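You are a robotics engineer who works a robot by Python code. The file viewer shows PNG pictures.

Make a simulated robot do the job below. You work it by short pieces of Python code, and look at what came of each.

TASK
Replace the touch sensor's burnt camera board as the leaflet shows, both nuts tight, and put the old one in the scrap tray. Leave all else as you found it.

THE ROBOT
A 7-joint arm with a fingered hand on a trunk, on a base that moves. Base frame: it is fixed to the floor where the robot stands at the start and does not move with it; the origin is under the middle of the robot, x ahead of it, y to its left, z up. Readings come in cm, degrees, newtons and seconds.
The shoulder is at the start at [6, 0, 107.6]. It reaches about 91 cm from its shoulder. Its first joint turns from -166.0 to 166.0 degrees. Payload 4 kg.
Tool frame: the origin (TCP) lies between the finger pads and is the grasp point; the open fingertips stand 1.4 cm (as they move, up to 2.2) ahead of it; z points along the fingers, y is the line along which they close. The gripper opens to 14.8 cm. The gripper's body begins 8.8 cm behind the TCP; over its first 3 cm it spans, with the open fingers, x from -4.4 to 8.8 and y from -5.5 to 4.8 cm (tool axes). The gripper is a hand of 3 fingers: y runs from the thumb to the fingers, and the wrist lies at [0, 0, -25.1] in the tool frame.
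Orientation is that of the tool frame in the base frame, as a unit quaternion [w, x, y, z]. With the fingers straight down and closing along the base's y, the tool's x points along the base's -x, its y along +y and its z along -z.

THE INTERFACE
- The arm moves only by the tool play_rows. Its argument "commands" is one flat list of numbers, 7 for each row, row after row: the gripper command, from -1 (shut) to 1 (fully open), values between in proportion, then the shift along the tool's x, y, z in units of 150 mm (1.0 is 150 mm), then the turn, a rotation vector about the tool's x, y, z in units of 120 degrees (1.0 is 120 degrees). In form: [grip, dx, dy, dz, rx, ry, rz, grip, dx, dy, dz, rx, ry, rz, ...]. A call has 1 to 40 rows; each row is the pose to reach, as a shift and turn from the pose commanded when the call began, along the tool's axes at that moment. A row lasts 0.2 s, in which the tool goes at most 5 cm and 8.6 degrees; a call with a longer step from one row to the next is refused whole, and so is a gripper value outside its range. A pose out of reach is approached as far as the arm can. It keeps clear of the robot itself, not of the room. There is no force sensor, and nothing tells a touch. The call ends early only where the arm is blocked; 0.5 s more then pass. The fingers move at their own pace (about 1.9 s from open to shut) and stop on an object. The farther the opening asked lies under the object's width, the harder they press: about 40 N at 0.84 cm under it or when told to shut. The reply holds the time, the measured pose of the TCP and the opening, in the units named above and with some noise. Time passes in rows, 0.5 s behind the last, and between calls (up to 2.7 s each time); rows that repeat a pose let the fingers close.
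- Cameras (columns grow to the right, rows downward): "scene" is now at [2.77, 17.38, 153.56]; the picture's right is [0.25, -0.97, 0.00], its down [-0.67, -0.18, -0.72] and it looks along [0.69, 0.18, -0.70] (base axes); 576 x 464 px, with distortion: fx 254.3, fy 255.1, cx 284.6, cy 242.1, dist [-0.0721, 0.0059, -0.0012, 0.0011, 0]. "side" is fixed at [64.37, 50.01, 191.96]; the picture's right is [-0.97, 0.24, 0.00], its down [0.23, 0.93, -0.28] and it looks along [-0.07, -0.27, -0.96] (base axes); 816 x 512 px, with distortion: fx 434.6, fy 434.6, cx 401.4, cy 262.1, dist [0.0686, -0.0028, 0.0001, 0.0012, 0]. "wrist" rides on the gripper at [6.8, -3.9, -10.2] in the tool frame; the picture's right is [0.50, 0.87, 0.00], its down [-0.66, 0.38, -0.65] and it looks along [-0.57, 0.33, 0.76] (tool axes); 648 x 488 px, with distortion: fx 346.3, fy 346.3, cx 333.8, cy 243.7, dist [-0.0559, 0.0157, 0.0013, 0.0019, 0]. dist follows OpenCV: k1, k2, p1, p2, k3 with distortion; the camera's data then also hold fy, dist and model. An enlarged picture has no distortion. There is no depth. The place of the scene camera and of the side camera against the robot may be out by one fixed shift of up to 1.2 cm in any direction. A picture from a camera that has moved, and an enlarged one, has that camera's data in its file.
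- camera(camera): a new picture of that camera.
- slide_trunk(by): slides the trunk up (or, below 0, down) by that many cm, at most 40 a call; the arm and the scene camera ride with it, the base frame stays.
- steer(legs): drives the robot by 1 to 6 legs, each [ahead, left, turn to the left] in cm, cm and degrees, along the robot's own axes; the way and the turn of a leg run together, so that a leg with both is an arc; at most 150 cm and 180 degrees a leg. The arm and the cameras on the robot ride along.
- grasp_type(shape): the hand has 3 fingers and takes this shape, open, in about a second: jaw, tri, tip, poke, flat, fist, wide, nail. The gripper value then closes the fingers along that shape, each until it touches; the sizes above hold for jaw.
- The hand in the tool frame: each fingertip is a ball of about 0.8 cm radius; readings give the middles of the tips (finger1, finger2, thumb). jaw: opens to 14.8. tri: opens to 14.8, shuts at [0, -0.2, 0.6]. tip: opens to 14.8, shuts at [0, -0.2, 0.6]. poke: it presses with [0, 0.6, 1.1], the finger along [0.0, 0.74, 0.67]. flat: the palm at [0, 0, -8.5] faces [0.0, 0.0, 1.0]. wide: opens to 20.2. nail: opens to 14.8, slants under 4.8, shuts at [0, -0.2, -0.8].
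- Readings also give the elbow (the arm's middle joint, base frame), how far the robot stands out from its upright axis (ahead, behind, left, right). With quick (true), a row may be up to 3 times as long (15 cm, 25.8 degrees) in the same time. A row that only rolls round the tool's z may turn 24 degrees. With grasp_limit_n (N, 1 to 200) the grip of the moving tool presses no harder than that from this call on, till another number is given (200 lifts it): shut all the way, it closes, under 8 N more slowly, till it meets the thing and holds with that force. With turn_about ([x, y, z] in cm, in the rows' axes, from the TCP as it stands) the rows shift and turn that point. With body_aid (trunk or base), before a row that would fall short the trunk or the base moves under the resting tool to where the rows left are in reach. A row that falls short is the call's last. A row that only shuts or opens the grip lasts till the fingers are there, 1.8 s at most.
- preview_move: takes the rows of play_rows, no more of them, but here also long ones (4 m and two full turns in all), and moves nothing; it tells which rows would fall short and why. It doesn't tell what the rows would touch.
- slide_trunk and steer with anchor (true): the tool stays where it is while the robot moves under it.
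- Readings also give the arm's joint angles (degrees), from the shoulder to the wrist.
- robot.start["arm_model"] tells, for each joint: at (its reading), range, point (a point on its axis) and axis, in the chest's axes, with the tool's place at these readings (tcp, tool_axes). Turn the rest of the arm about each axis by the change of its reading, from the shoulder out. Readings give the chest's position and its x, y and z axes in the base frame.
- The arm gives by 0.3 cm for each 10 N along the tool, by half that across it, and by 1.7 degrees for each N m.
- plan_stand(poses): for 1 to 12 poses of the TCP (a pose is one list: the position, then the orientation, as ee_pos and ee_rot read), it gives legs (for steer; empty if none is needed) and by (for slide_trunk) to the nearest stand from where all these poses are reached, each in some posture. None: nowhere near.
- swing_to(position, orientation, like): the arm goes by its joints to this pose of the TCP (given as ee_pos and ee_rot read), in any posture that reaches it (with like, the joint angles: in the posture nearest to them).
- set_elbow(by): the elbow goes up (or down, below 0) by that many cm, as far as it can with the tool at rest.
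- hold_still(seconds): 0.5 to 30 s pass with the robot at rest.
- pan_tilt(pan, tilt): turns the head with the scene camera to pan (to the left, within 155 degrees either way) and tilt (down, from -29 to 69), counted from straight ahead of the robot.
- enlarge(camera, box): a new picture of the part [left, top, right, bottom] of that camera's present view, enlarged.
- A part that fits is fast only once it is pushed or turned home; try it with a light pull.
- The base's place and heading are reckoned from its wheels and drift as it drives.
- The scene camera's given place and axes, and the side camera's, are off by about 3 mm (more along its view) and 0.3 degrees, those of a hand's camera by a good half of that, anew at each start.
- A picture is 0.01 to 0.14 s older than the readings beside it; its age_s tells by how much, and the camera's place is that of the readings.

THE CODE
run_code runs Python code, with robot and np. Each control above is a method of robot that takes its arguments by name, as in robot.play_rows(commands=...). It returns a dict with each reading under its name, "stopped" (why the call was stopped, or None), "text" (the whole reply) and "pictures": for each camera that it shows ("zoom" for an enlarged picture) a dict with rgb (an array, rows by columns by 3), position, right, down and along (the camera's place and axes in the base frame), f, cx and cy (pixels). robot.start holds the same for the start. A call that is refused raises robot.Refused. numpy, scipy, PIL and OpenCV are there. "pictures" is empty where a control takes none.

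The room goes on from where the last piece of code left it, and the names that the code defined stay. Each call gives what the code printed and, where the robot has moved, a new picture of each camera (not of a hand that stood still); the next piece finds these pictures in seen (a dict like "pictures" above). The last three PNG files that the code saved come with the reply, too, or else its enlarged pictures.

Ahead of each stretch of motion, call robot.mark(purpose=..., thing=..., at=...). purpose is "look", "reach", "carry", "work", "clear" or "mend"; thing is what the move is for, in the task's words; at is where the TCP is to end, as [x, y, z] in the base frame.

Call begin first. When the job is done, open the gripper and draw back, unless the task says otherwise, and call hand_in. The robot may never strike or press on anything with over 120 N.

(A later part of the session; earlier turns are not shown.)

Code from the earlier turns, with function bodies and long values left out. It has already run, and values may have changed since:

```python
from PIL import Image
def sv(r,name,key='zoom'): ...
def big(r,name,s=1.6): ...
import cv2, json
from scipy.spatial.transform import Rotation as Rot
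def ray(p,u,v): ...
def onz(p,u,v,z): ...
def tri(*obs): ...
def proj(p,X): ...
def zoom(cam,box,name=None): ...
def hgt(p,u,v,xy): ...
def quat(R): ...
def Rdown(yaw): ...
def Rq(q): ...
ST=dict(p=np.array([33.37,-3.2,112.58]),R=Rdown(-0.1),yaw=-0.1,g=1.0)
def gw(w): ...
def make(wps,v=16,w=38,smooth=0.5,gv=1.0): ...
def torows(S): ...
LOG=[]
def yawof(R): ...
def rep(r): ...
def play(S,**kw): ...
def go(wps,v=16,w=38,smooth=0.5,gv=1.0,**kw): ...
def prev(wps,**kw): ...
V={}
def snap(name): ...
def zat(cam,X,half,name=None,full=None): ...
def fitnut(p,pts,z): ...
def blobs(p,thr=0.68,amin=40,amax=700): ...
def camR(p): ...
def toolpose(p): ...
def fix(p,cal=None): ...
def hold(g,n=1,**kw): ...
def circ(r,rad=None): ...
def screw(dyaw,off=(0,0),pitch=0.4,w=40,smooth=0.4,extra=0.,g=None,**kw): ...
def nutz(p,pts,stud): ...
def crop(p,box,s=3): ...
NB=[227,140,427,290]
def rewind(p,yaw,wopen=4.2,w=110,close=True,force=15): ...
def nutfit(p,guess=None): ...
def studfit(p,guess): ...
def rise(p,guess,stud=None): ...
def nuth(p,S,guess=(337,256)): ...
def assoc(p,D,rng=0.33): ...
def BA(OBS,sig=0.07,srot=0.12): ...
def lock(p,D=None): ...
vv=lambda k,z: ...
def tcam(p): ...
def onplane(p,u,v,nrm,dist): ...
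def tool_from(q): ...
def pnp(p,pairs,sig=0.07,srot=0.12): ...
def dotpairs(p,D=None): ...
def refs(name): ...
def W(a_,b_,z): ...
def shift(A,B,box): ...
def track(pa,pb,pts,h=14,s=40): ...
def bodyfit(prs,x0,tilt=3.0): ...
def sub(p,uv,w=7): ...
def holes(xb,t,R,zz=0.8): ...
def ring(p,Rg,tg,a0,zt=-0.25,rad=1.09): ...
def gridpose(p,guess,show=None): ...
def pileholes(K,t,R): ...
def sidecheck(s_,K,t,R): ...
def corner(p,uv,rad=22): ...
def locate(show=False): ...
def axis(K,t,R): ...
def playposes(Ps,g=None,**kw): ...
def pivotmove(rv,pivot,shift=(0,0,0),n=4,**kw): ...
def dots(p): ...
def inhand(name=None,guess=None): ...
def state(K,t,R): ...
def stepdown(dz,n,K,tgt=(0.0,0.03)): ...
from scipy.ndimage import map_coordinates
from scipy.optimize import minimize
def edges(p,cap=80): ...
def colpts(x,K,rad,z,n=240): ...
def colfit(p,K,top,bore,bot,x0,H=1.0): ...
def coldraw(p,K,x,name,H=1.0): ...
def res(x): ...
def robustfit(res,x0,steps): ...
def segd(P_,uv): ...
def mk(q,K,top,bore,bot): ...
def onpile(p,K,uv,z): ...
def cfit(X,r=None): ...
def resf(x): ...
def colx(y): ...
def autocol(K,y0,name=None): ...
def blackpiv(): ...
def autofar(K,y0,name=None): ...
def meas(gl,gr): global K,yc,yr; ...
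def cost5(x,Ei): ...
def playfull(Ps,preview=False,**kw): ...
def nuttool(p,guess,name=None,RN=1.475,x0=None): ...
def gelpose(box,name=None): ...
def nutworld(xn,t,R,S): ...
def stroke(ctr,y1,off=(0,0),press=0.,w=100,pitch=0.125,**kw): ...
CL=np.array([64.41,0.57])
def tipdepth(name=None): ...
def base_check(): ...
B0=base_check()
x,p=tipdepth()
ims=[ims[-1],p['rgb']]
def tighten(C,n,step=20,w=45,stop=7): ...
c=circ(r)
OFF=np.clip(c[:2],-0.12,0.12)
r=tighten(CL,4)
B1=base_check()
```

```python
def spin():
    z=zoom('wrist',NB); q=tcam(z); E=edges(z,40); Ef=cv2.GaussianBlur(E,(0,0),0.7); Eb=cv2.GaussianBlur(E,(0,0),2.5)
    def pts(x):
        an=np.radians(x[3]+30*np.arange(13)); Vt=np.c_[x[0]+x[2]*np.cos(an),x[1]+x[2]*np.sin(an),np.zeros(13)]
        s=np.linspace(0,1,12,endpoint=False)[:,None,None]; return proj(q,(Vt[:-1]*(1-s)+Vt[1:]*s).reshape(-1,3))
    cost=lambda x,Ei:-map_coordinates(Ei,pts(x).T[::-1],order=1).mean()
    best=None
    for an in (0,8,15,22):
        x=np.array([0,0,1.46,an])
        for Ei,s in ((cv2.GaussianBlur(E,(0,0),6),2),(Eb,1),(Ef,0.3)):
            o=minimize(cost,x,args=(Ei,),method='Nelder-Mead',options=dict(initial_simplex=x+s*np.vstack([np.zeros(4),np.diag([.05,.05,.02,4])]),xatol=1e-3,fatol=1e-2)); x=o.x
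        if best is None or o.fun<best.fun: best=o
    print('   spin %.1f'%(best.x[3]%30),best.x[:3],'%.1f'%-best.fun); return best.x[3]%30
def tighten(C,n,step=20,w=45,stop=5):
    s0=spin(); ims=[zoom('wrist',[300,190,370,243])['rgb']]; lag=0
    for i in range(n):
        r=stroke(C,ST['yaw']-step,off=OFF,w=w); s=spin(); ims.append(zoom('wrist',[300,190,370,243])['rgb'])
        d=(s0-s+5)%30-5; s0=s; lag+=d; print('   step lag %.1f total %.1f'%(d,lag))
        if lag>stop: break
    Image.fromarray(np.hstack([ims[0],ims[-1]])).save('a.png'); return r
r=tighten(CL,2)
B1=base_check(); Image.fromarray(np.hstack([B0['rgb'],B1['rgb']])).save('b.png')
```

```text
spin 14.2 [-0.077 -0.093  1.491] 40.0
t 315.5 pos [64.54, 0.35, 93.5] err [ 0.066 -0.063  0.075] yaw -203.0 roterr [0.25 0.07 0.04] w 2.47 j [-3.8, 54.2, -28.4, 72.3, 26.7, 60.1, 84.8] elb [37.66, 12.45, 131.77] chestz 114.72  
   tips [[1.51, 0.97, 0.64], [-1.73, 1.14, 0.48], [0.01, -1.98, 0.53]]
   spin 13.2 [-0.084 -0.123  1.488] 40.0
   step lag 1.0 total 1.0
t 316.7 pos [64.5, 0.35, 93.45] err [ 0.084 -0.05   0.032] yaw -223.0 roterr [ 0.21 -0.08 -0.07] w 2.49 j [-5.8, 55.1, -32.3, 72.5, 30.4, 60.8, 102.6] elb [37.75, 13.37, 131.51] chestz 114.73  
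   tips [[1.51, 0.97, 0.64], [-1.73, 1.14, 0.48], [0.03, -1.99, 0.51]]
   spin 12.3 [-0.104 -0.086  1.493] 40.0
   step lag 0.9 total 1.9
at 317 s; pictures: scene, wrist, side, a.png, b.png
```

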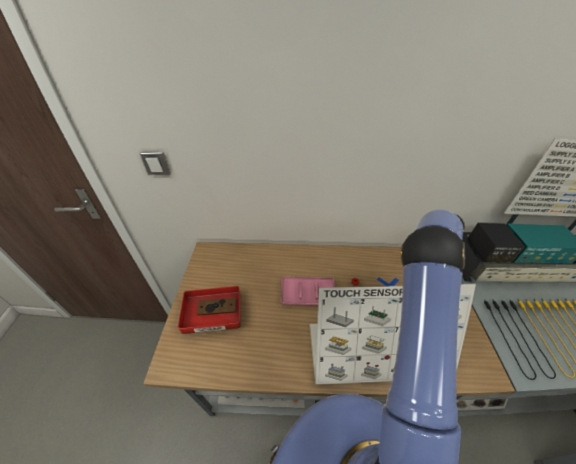

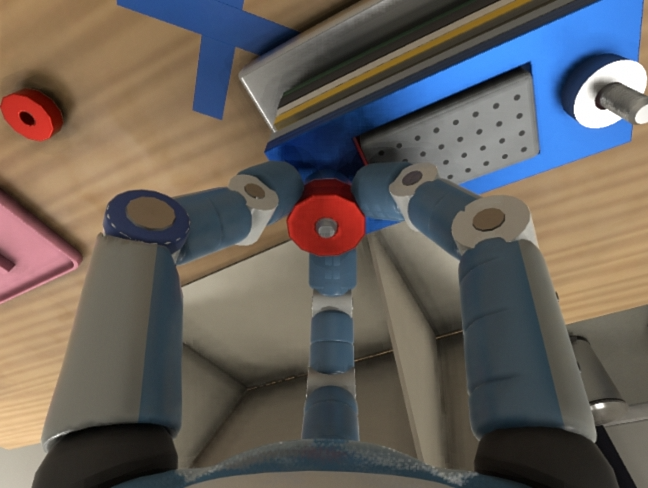

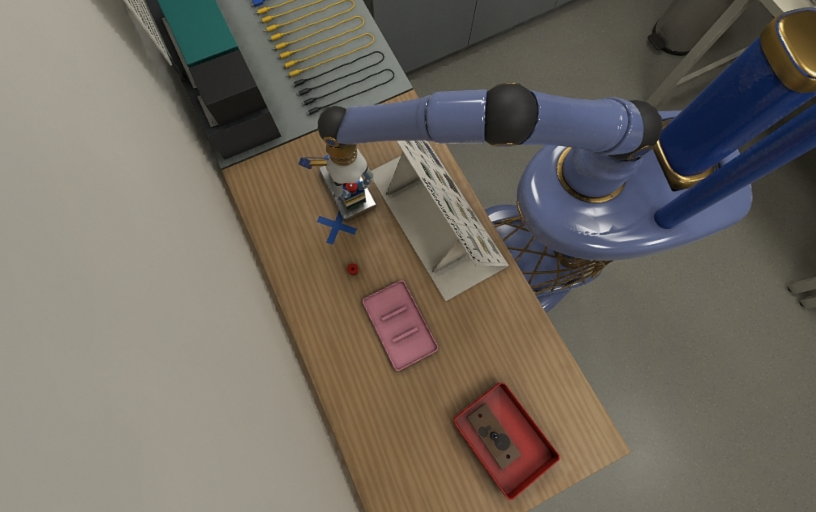

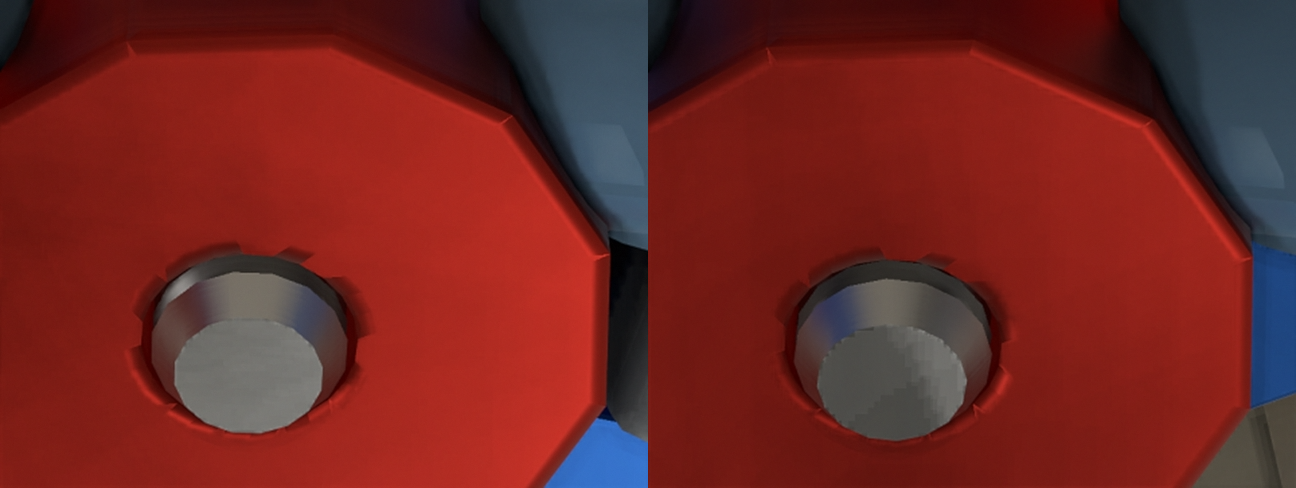

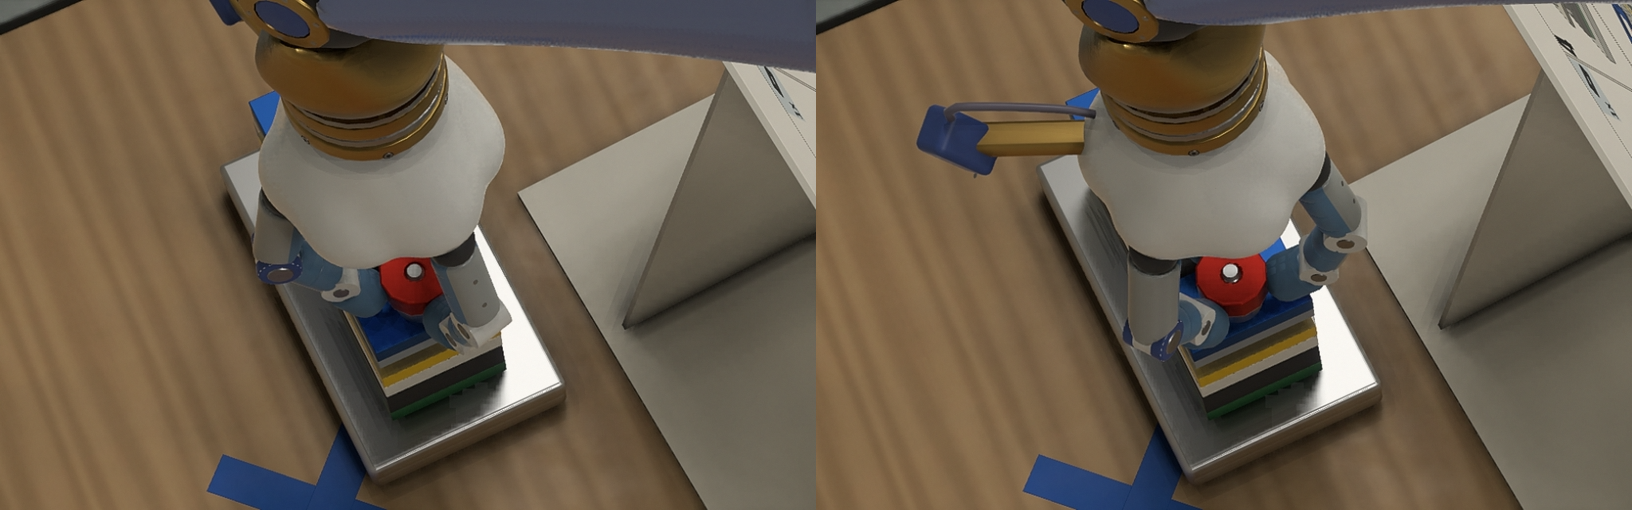

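```python
r=tighten(CL,2,step=22)
B1=base_check(); Image.fromarray(np.hstack([B0['rgb'],B1['rgb']])).save('b.png')
```

```text
spin 12.2 [-0.104 -0.085  1.494] 40.0
t 318.0 pos [64.33, 0.39, 93.44] err [-0.022 -0.021  0.029] yaw -245.0 roterr [ 0.1  -0.06  0.07] w 2.52 j [-8.2, 56.2, -36.6, 72.8, 34.3, 61.8, 122.6] elb [38.14, 14.69, 131.08] chestz 114.72  
   tips [[1.59, 0.84, 0.65], [-1.63, 1.08, 0.48], [0.03, -1.99, 0.51]]
   spin 8.9 [-0.036 -0.053  1.489] 40.0
   step lag 3.3 total 3.3
t 319.5 pos [64.31, 0.41, 93.43] err [ 0.014 -0.034  0.027] yaw -267.0 roterr [-0.08  0.08  0.08] w 2.52 j [-10.3, 57.5, -40.7, 72.8, 38.0, 63.1, 142.7] elb [38.13, 15.57, 130.46] chestz 114.73  
   tips [[1.59, 0.84, 0.65], [-1.75, 1.13, 0.49], [0.03, -1.99, 0.51]]
   spin 9.4 [-0.037 -0.053  1.493] 40.0
   step lag -0.5 total 2.8
at 319 s; pictures: scene, wrist, side, a.png, b.png
```

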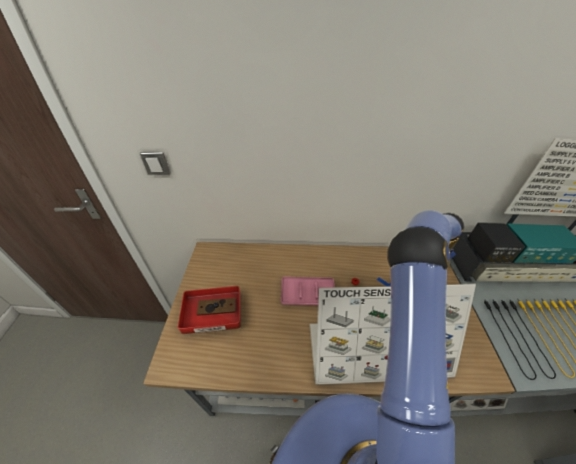

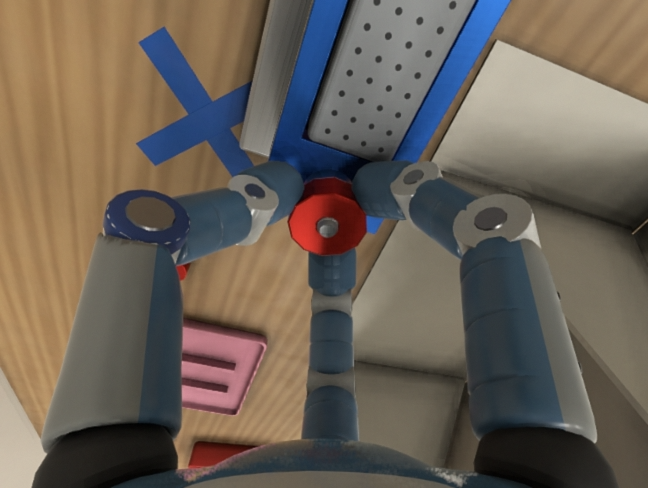

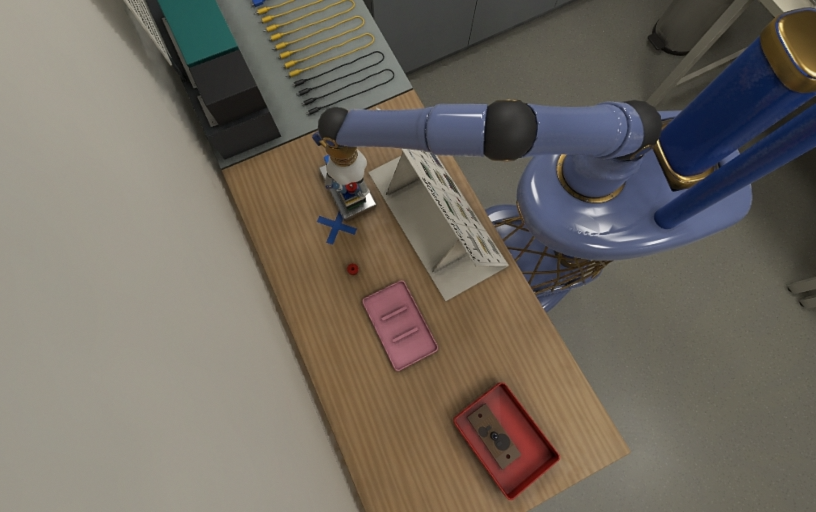

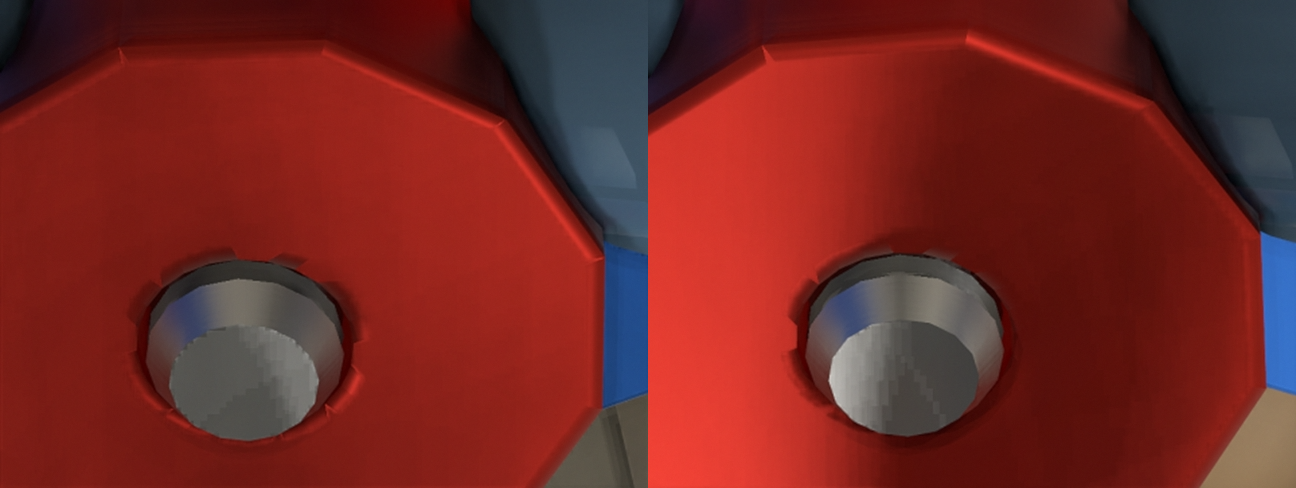

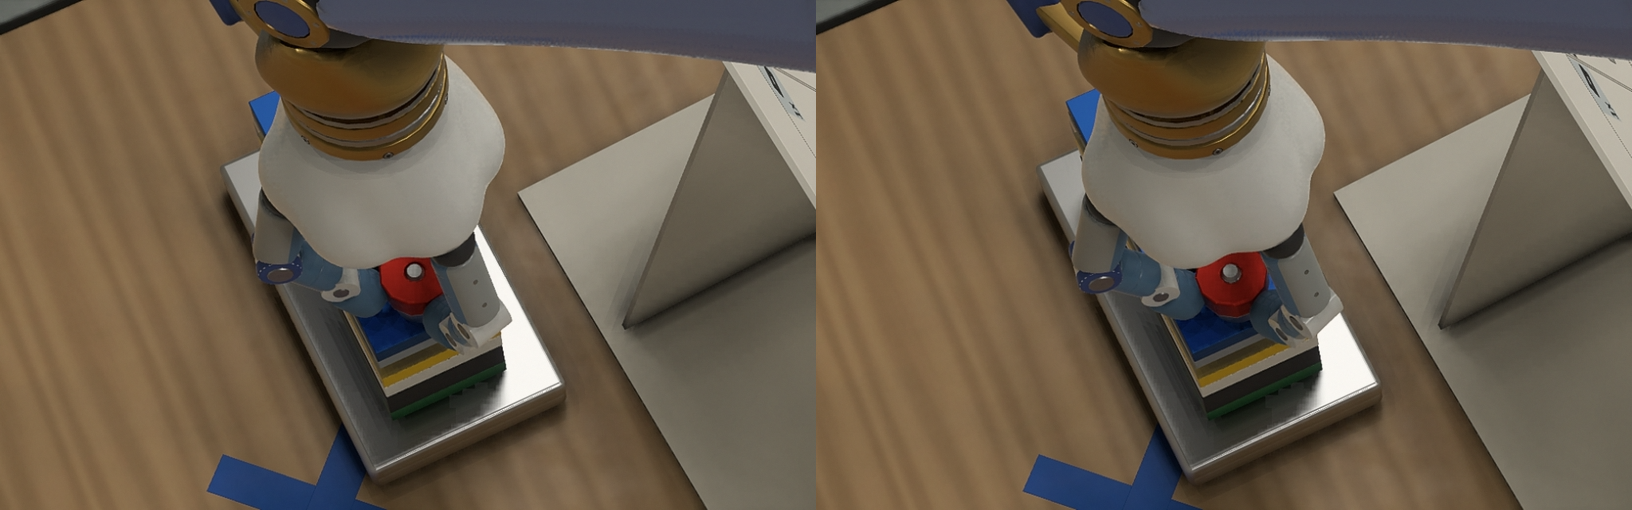

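```python
z=zoom('wrist',NB,'c.png')
tiles=[]
for k in ('v3','v4','v5','v6','v7','v8','v9','v10','v11','n1','v12','n2'):
    v=V[k]
    if isinstance(v,dict) and 'zR' in v:
        st=v.get('st'); print(k,st['p'] if st else None,st['yaw'] if st else None,v['zR']['f'])
        tiles.append(cv2.resize(v['zR']['rgb'],(432,325)))
    else: print(k,list(v.keys())[:6])
while len(tiles)%4: tiles.append(np.zeros_like(tiles[0]))
Image.fromarray(np.vstack([np.hstack(tiles[i:i+4]) for i in range(0,len(tiles),4)])).save('a.png')
for s_,r_ in LOG[:45]:
    e=Rot.from_matrix(Rq(r_['ee_rot'])@s_['R'].T).as_rotvec(degrees=True); print(r_['time_s'],s_['p'].round(2),'%.0f'%s_['yaw'],'%.2f'%s_['g'],'%.2f'%e[2],r_['grip_width'])
```

```text
v3 [66.62 -9.42 93.65] -275.0 1107.8
v4 [66.62 -9.42 93.65] -275.0 1107.1
v5 [66.439 -9.67  93.717] -215.0 1111.0
v6 [66.64  -9.391 93.901] 50.0 1110.0
v7 [66.75 -9.6  93.8 ] -278.0 1110.0
v8 [66.75  -9.6   94.058] 52.0 1110.0
v9 [66.72 -9.6  93.88] -278.0 1110.0
v10 [66.72  -9.6   94.138] 52.0 1110.0
v11 [66.7   -9.6   94.245] 52.0 1110.0
n1 [69.1 18.3 83.4] -110.0 1110.0
v12 [64.43  0.6  93.5 ] -270.0 1110.0
n2 [70.7  10.6  83.38] -77.0 1110.0
7.9 [ 65.  -3. 103.] -130 0.01 -0.10 7.59
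10.8 [66.3 -9.3 99. ] -205 -0.19 -0.18 5.88
13.4 [66.62 -9.42 93.65] -275 -0.35 -0.27 4.83
14.9 [66.62 -9.42 93.65] -275 -1.00 -0.27 2.6
18.4 [66.44 -9.67 93.72] -215 -1.00 -0.17 2.61
22.4 [66.64 -9.39 93.9 ] 50 -1.00 0.16 2.57
28.5 [66.75 -9.6  93.8 ] -278 -1.00 0.13 2.33
32.8 [66.75 -9.6  94.06] 52 -1.00 -0.15 2.32
39.0 [66.72 -9.6  93.88] -278 -1.00 -0.11 2.6
42.8 [66.72 -9.6  94.14] 52 -1.00 0.05 2.53
48.9 [66.7  -9.6  93.98] -278 -1.00 -0.03 2.77
52.7 [66.7  -9.6  94.24] 52 -1.00 -0.05 2.57
58.9 [66.74 -9.57 93.84] -278 -1.00 -0.19 2.33
63.0 [66.74 -9.57 94.14] 52 -1.00 -0.15 2.29
64.1 [66.74 -9.57 94.59] 52 -1.00 -0.30 2.37
70.4 [69.1 18.3 83.9] -110 -1.00 0.05 2.4
72.7 [69.1 18.3 83.4] -110 -0.41 0.05 5.08
77.9 [64.43  0.6  93.5 ] -270 -0.41 0.08 4.48
79.2 [64.43  0.6  93.5 ] -270 -1.00 0.16 2.55
83.5 [64.43  0.6  93.62] 62 -1.00 -0.25 2.48
89.7 [64.43  0.62 93.58] -272 -1.00 0.06 2.38
93.8 [64.43  0.62 93.7 ] 64 -1.00 0.17 2.36
100.0 [64.43  0.62 93.7 ] -272 -1.00 0.06 2.47
104.1 [64.43  0.62 93.81] 64 -1.00 -0.24 2.32
110.2 [64.43  0.62 93.81] -272 -1.00 -0.11 2.4
114.2 [64.43  0.62 94.08] 64 -1.00 0.27 2.47
120.3 [64.43  0.62 93.84] -272 -1.00 -0.11 2.44
124.2 [64.43  0.62 94.25] 48 -1.00 0.16 2.51
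130.5 [70.7  10.6  83.38] -77 -0.41 -0.02 5.31
133.7 [66.91 -4.16 95.5 ] -77 0.49 0.17 10.88
135.8 [66.72 -4.2  86.15] -77 0.35 0.17 9.84
137.7 [66.72 -4.2  86.15] -77 -1.00 0.26 7.51
139.4 [66.72 -4.2  88.15] -77 -1.00 -0.31 6.43
141.0 [66.72 -4.2  91.15] -77 -1.00 -0.31 6.34
142.8 [66.72 -4.2  94.55] -77 -1.00 -0.22 6.36
148.8 [62.8  14.39 84.2 ] -77 -1.00 -0.31 6.37
149.8 [62.8  14.39 83.58] -77 -1.00 -0.31 6.37
153.4 [62.8  14.39 83.58] -77 0.46 -0.31 10.5
157.3 [66.67 -4.21 92.  ] -77 0.30 -0.31 9.65
159.1 [66.67 -4.11 85.5 ] -77 0.30 -0.31 9.64
159.7 [66.61 -4.13 85.15] -77 0.30 -0.31 9.64
161.0 [66.61 -4.13 85.42] -77 -1.00 0.01 7.76
162.5 [66.61 -4.13 87.  ] -77 -1.00 0.10 4.95
166.6 [65.77 -4.6  86.35] -77 -0.66 0.10 2.66
167.3 [65.77 -4.6  86.35] -77 -1.00 0.10 2.38
at 319 s; pictures: c.png, a.png
```

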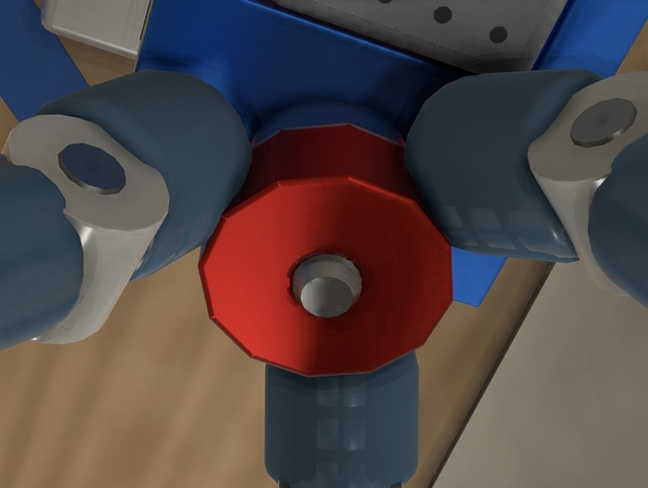

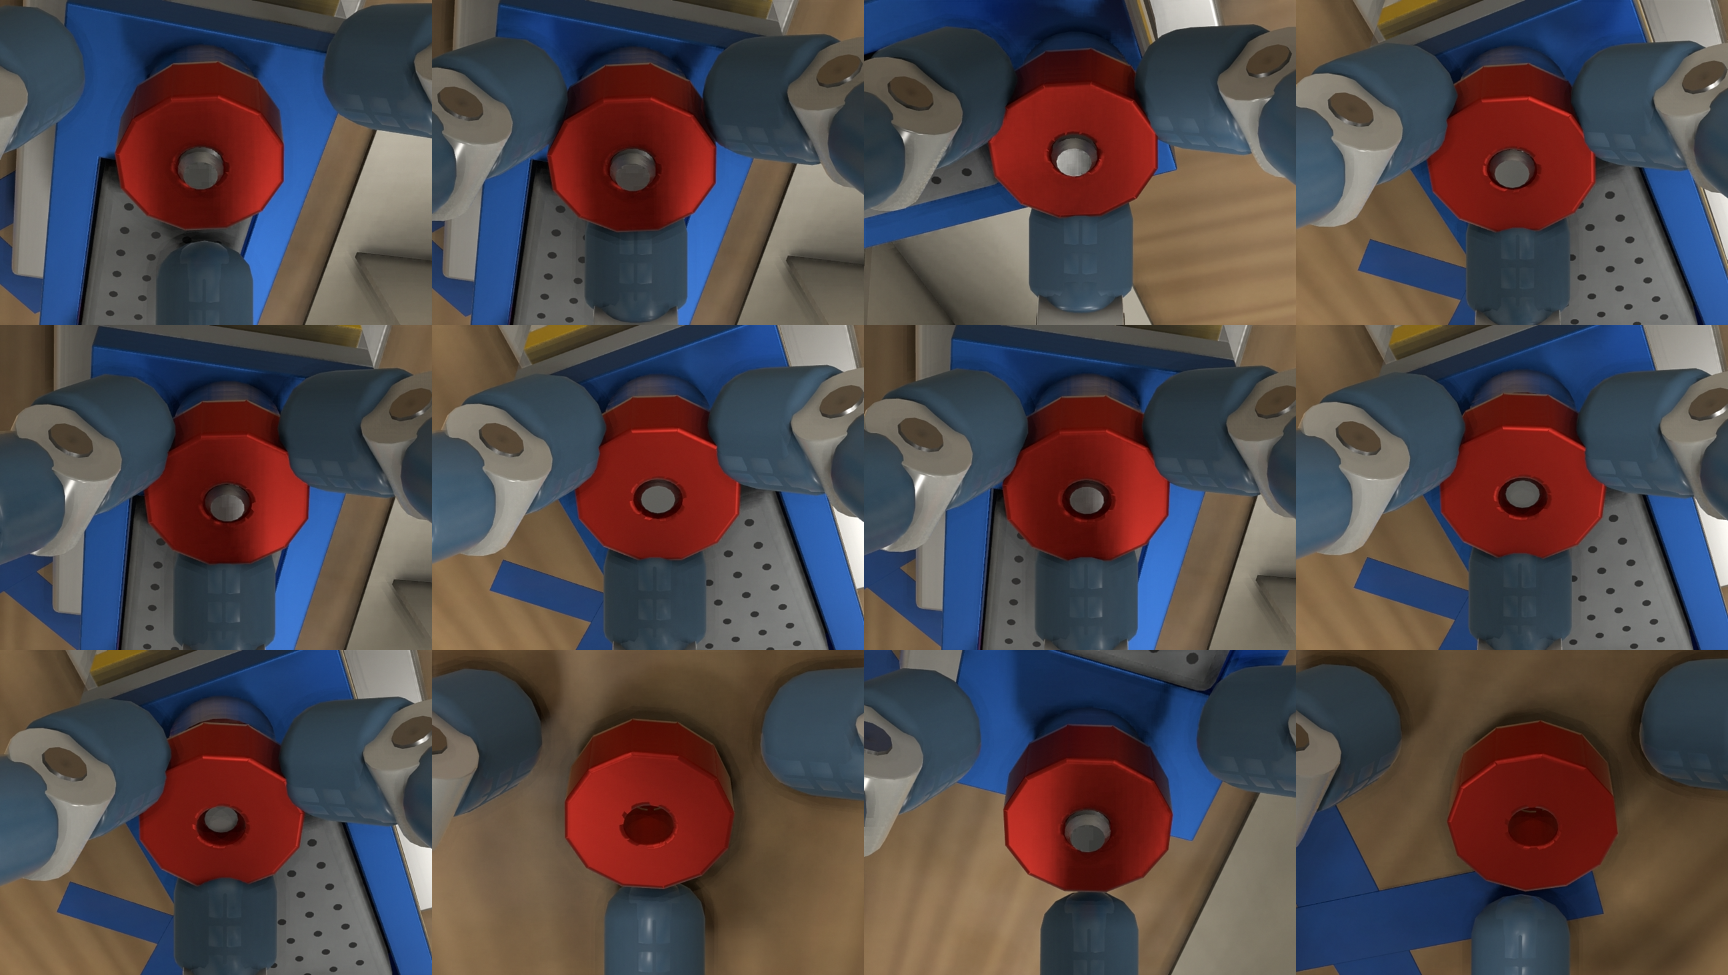

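```python
def tipfit(z,name=None):
    q=tcam(z); E=edges(z,60); Ef=cv2.GaussianBlur(E,(0,0),0.6); Eb=cv2.GaussianBlur(E,(0,0),2.5)
    def poly(x):
        an=np.radians(x[3]+30*np.arange(13)); Vt=np.c_[x[0]+x[2]*np.cos(an),x[1]+x[2]*np.sin(an),np.zeros(13)]
        s=np.linspace(0,1,12,endpoint=False)[:,None,None]; return proj(q,(Vt[:-1]*(1-s)+Vt[1:]*s).reshape(-1,3))
    cost=lambda x,Ei:-map_coordinates(Ei,poly(x).T[::-1],order=1).mean(); best=None
    for an in (0,8,15,22):
      for dx in (-0.15,0.15):
        x=np.array([dx,0,1.47,an])
        for Ei,s in ((cv2.GaussianBlur(E,(0,0),6),2),(Eb,1),(Ef,0.3)):
            o=minimize(cost,x,args=(Ei,),method='Nelder-Mead',options=dict(initial_simplex=x+s*np.vstack([np.zeros(4),np.diag([.05,.05,.02,4])]),xatol=1e-3,fatol=1e-2)); x=o.x
        if best is None or o.fun<best.fun: best=o
    x=best.x; an=np.linspace(0,2*np.pi,40,endpoint=False); k=x[2]/1.48
    def tip(h,l): return proj(q,np.c_[x[0]+0.5*l+k*0.295*np.cos(an),x[1]+0.87*l+k*0.295*np.sin(an),np.full(40,-h)])
    def ch(h,l): uv=proj(q,np.c_[x[0]+0.5*l+k*0.4*np.cos(an),x[1]+0.87*l+k*0.4*np.sin(an),np.full(40,-h+0.16)]); return uv[uv[:,1]<uv[:,1].mean()]
    C=[(map_coordinates(Ef,tip(h,l).T[::-1],order=1).mean(),h,l) for h in np.arange(-0.3,0.4,0.004) for l in np.arange(-0.03,0.031,0.01)]
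    s,h,l=max(C); R=tool_from(fix(z))[1]; w_=R@np.array([np.cos(np.radians(x[3])),np.sin(np.radians(x[3])),0])
    print('tip above nut %.3f side %.2f score %.1f | r %.3f spin %.1f world angle %.1f'%(h/k,l,s,x[2],x[3]%30,np.degrees(np.arctan2(w_[1],w_[0]))%30))
    im=cv2.resize(z['rgb'],None,fx=3,fy=3,interpolation=cv2.INTER_CUBIC)
    for u,v in np.vstack([poly(x)[::2],tip(h,l)[::2]]): cv2.circle(im,(int(round(3*u+1)),int(round(3*v+1))),1,(0,255,0),-1)
    c=(3*proj(q,[x[0],x[1],0])[0]).astype(int); return h/k,im[c[1]-330:c[1]+330,c[0]-400:c[0]+400]
h0,i0=tipfit(V['v12']['zR']); h1,i1=tipfit(z)
Image.fromarray(np.hstack([i0,i1])).save('a.png')
for k in ('v3','v4','v5','v6','v7','v8','v9','v10','v11'): print(k,V[k]['st']['yaw'],end=' '); tipfit(V[k]['zR'])
```

```text
tip above nut 0.243 side 0.00 score 57.5 | r 1.489 spin 17.4 world angle 12.7
tip above nut 0.255 side 0.00 score 59.2 | r 1.506 spin 10.3 world angle 22.8
v3 -275.0 tip above nut 0.242 side 0.02 score 52.1 | r 1.468 spin 12.0 world angle 12.7
v4 -275.0 tip above nut 0.230 side 0.02 score 52.8 | r 1.466 spin 12.2 world angle 12.6
v5 -215.0 tip above nut 0.197 side -0.01 score 59.8 | r 1.445 spin 11.9 world angle 13.0
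v6 50.0 tip above nut 0.142 side 0.01 score 56.7 | r 1.454 spin 12.8 world angle 7.4
v7 -278.0 tip above nut 0.128 side 0.01 score 58.1 | r 1.438 spin 13.7 world angle 8.4
v8 52.0 tip above nut 0.021 side 0.00 score 59.8 | r 1.434 spin 14.0 world angle 7.8
v9 -278.0 tip above nut 0.029 side 0.02 score 59.5 | r 1.435 spin 13.4 world angle 8.4
v10 52.0 tip above nut -0.091 side 0.01 score 59.8 | r 1.438 spin 18.6 world angle 3.4
v11 52.0 tip above nut -0.211 side 0.00 score 59.9 | r 1.431 spin 19.6 world angle 2.3
at 319 s; pictures: a.png
```

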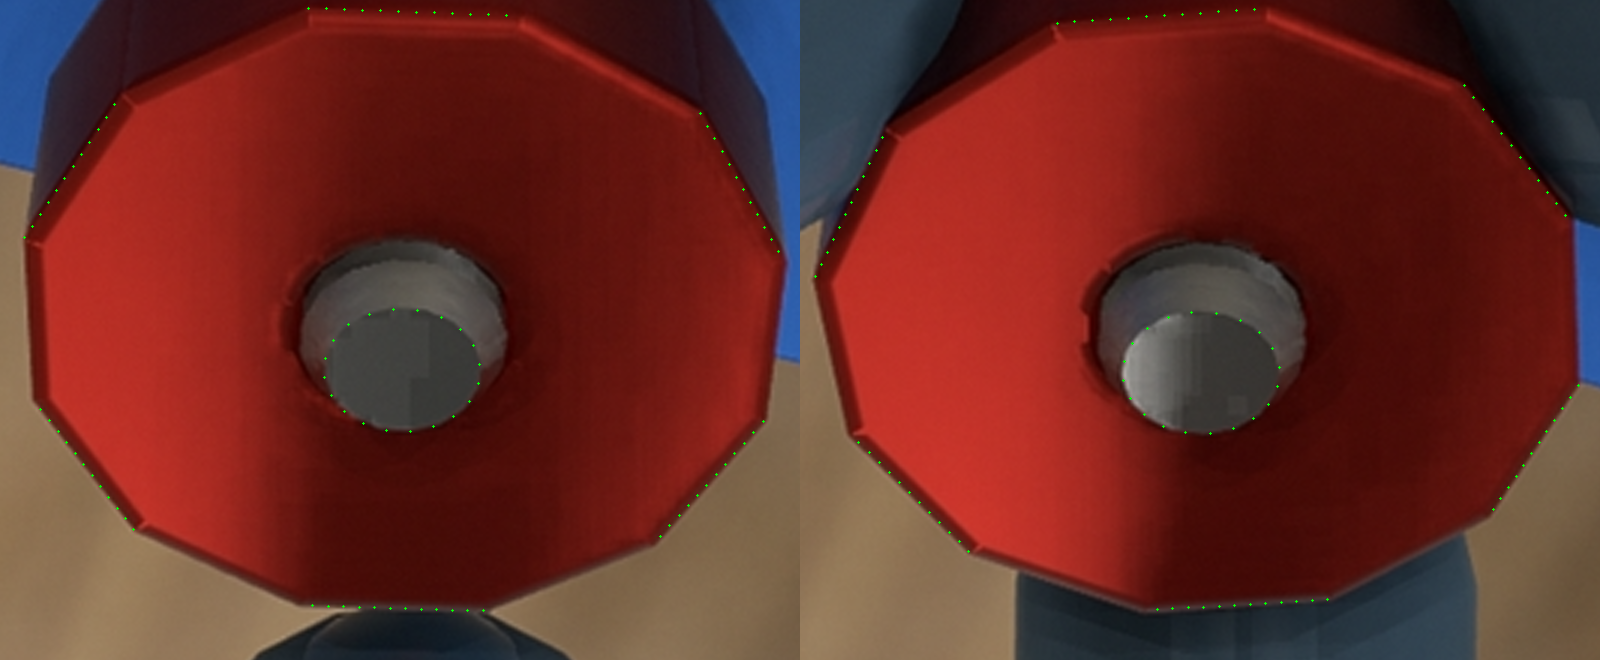

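```python
r=rewind(np.r_[CL,93.42],-141); c=circ(r); OFF=np.clip(c[:2],-0.12,0.12)
r=tighten(CL,3,step=22,stop=12)
B1=base_check(); Image.fromarray(np.hstack([B0['rgb'],B1['rgb']])).save('b.png')
tipfit(zoom('wrist',NB));
```

```text
t 324.0 pos [64.54, 0.47, 93.37] err [ 0.13 -0.1  -0.05] yaw -141.0 roterr [ 0.    0.   -0.46] w 2.5 j [3.0, 52.0, -15.6, 72.5, 14.5, 57.5, 30.5] elb [36.82, 10.03, 133.13] chestz 114.92  
   tips [[1.59, 0.84, 0.65], [-1.84, 1.06, 0.47], [0.03, -1.99, 0.51]]
   spin 15.8 [-0.133 -0.002  1.505] 39.9
t 325.4 pos [64.55, 0.54, 93.35] err [ 0.018 -0.041 -0.062] yaw -163.0 roterr [0.19 0.26 0.25] w 2.49 j [0.6, 52.9, -20.1, 71.9, 18.8, 58.7, 49.4] elb [37.07, 10.63, 132.81] chestz 114.92  
   tips [[1.73, 0.55, 0.43], [-1.61, 1.26, 0.55], [-0.03, -1.89, 0.53]]
   spin 26.1 [-0.178  0.034  1.5  ] 39.9
   step lag 19.7 total 19.7
tip above nut 0.255 side -0.01 score 60.0 | r 1.511 spin 26.3 world angle 20.9
at 325 s; pictures: scene, wrist, side, a.png, b.png
```

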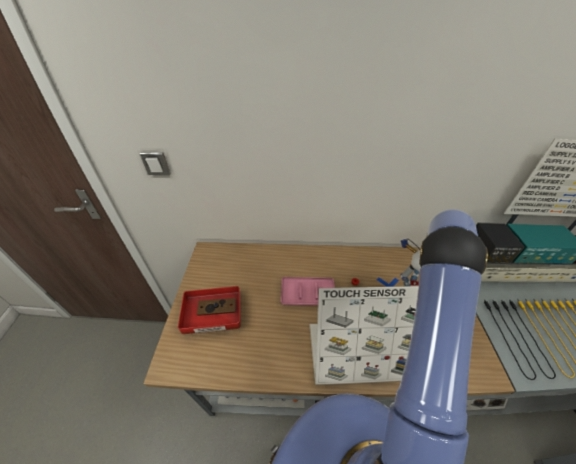

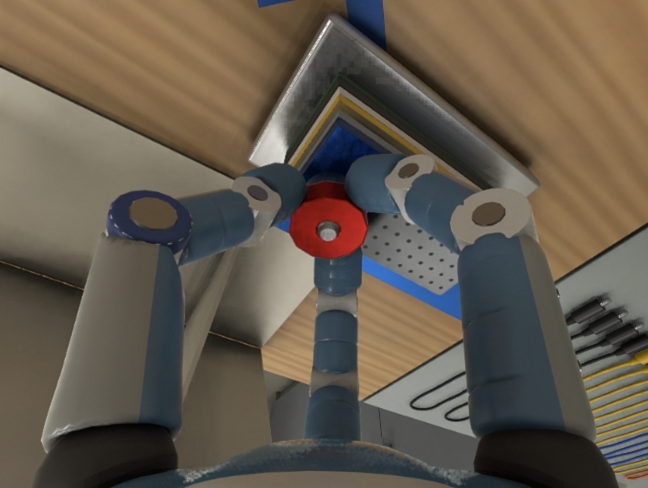

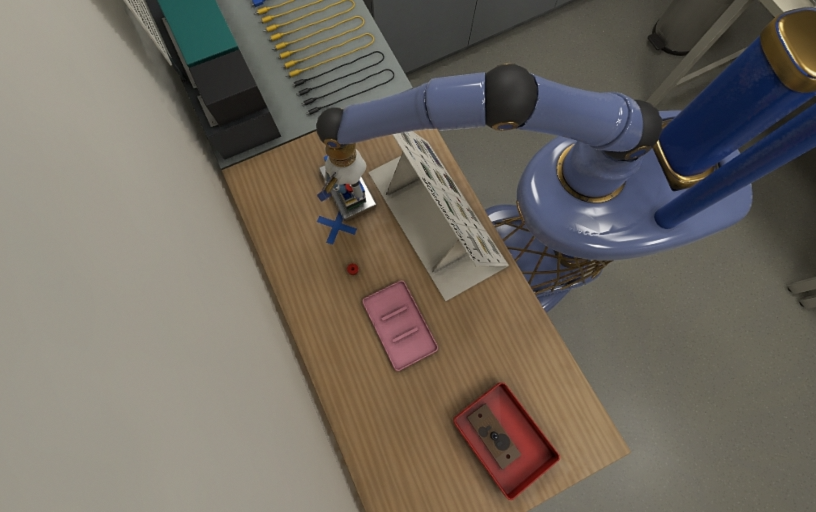

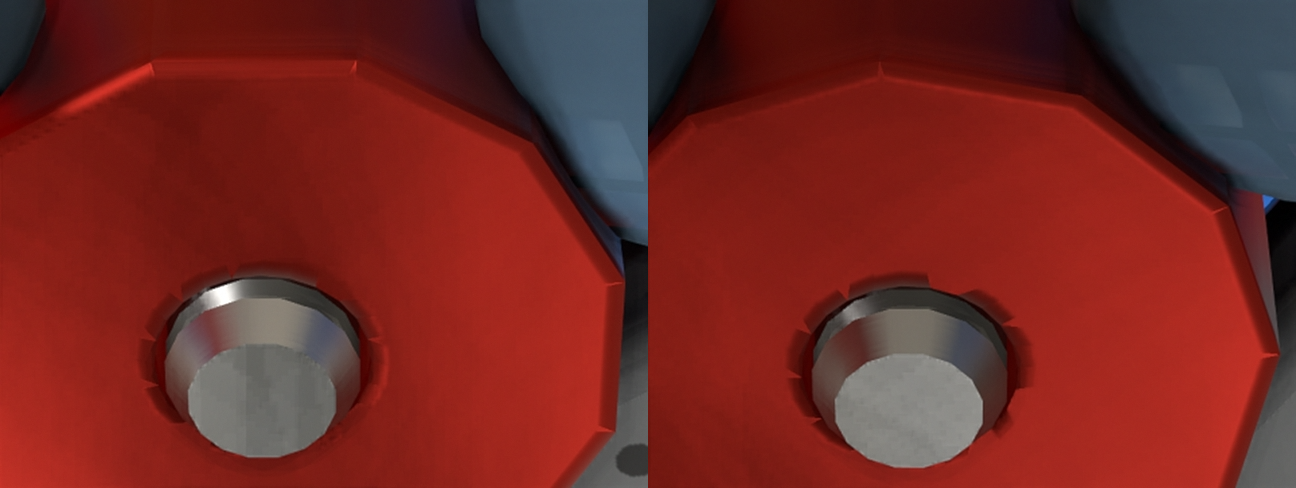

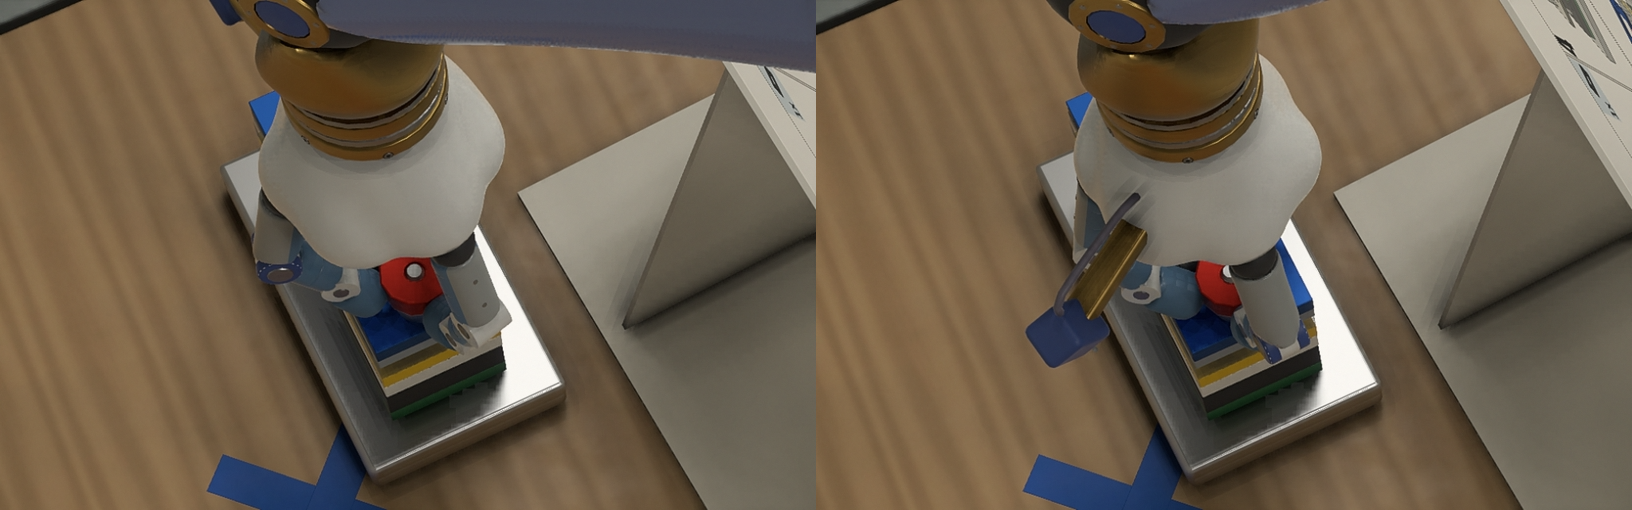

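```python
xo=nuttool(V['n1']['zR'],(325,262),None,RN=1.48); t_,R_=tool_from(fix(V['n1']['zR'])); print('nut at',t_+R_@xo[:3])
yw=-110+((15-xo[3])%30); yw+=30*np.round((-62-yw)/30); print('yaw',yw)
robot.mark(purpose='clear',thing='left nut',at=[64.5,0.6,96.5])
hold(gw(4.8))
robot.mark(purpose='reach',thing='right nut',at=[69.05,18.35,83.3])
y0=ST['yaw']; f=lambda s:y0+(yw-y0)*s
r=go([dict(dz=3.0,yaw=f(0.12),v=9),dict(p=[66.5,7,97.2],yaw=f(0.3)),dict(p=[68.9,17.2,94],yaw=f(0.62)),dict(p=[69.05,18.35,87],yaw=f(0.88)),dict(p=[69.05,18.35,83.32],yaw=yw,v=7)],v=16,w=42)
z=zoom('wrist',NB,'b.png'); xn=nuttool(z,(336,252),'a.png',RN=1.48)
```

```text
nut top in tool [ 0.037 -0.187  0.233] spin 18.6 tilt [-3.131  0.564] score 54.8
nut at [69.093 18.296 83.149]
yaw -53.57665598832071
t 326.7 pos [64.64, 0.49, 93.41] err [ 0.108 -0.091 -0.002] yaw -163.0 roterr [ 0.19  0.26 -0.09] w 4.8 j [0.5, 52.8, -20.1, 71.9, 18.8, 58.7, 49.7] elb [37.07, 10.63, 132.81] chestz 114.92  
   tips [[2.85, 1.44, 0.55], [-2.78, 1.59, 0.48], [-0.05, -3.14, 0.48]]
t 330.4 pos [69.03, 18.31, 83.42] err [-0.02 -0.04  0.1 ] yaw -53.6 roterr [ 0.05  0.1  -0.17] w 4.86 j [-4.0, 67.8, 3.2, 57.6, -3.6, 54.7, -29.2] elb [40.98, 14.75, 123.94] chestz 114.93  
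   tips [[2.85, 1.44, 0.55], [-2.78, 1.59, 0.48], [0.02, -3.24, 0.67]]
nut top in tool [0.295 0.024 0.169] spin 18.2 tilt [-0.519 -1.766] score 55.7
at 330 s; pictures: scene, wrist, side, b.png, a.png
```

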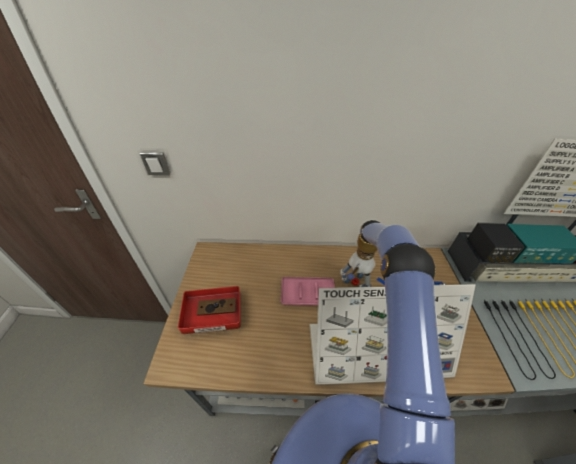

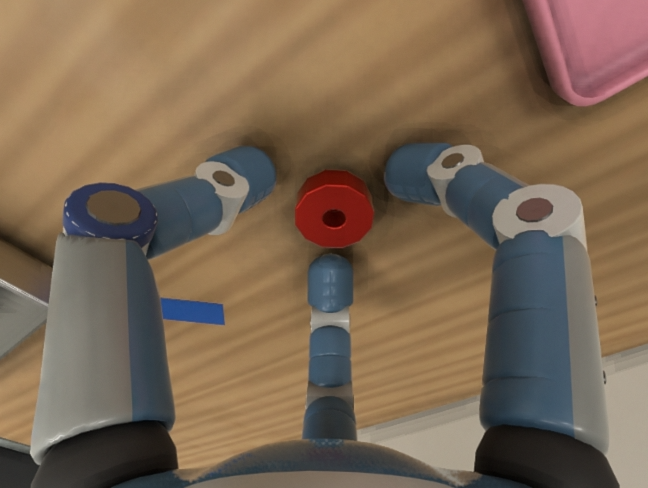

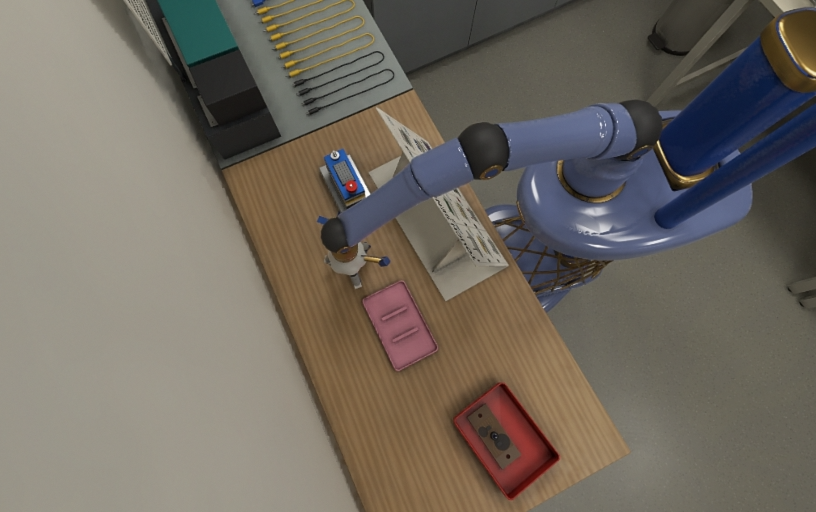

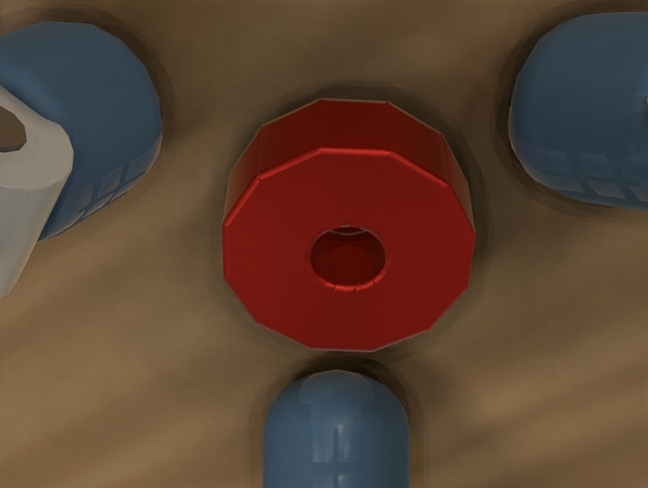

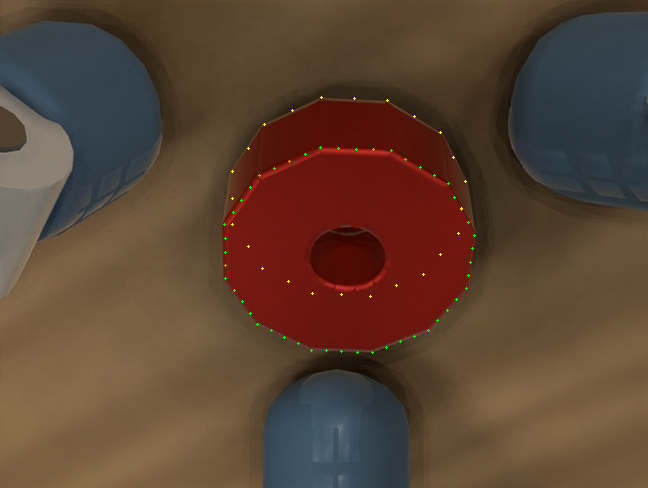

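```python
p1=ST['p']+ST['R']@np.array([0.22,0.05,0])
play([np.r_[p1,ST['yaw']-1.5,gw(4.3)],np.r_[p1,ST['yaw']-1.5,-1]],grasp_limit_n=15)
z=zoom('wrist',NB); xn=nuttool(z,(336,255),None,RN=1.48)
assert np.hypot(*xn[:2])<0.5 and np.hypot(*xn[4:])<5
robot.mark(purpose='carry',thing='right nut',at=[66.72,-9.6,96.0])
r=go([dict(dz=2.0,yaw=-48,v=7),dict(p=[69.2,17.0,93],yaw=-28),dict(p=[69.0,10,97.4],yaw=-6),dict(p=[66.75,-9.55,97.4],yaw=40),dict(p=[66.75,-9.55,96.1],yaw=52,v=5)],v=16,w=42)
z=zoom('wrist',NB,'b.png'); xn=nuttool(z,(336,258),'a.png',RN=1.47); print(circ(r))
```

```text
t 331.3 pos [69.05, 18.37, 83.34] err [ 0.09  -0.187  0.02 ] yaw -55.1 roterr [ 0.05  0.1  -0.21] w 3.65 j [-4.2, 67.8, 2.9, 57.9, -3.3, 54.4, -27.8] elb [40.82, 15.12, 124.28] chestz 114.92  
   tips [[1.61, 0.92, 0.15], [-1.57, 0.86, 0.22], [0.08, -2.05, 0.44]]
nut top in tool [-0.037 -0.214 -0.054] spin 15.2 tilt [0.084 0.69 ] score 54.0
t 335.1 pos [66.75, -9.71, 95.97] err [ 0.   -0.16 -0.13] yaw 52.0 roterr [ 0.11  0.31 -0.15] w 3.48 j [30.5, 61.7, 24.0, 50.0, -22.1, 72.0, -153.5] elb [35.97, -2.14, 127.99] chestz 114.92  
   tips [[1.61, 0.86, 0.32], [-1.64, 0.93, 0.35], [0.08, -2.05, 0.44]]
nut top in tool [-0.027 -0.244 -0.032] spin 16.2 tilt [-1.592 -2.536] score 52.1
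[-0.037 -0.131  1.922]
at 335 s; pictures: scene, wrist, side, b.png, a.png
```

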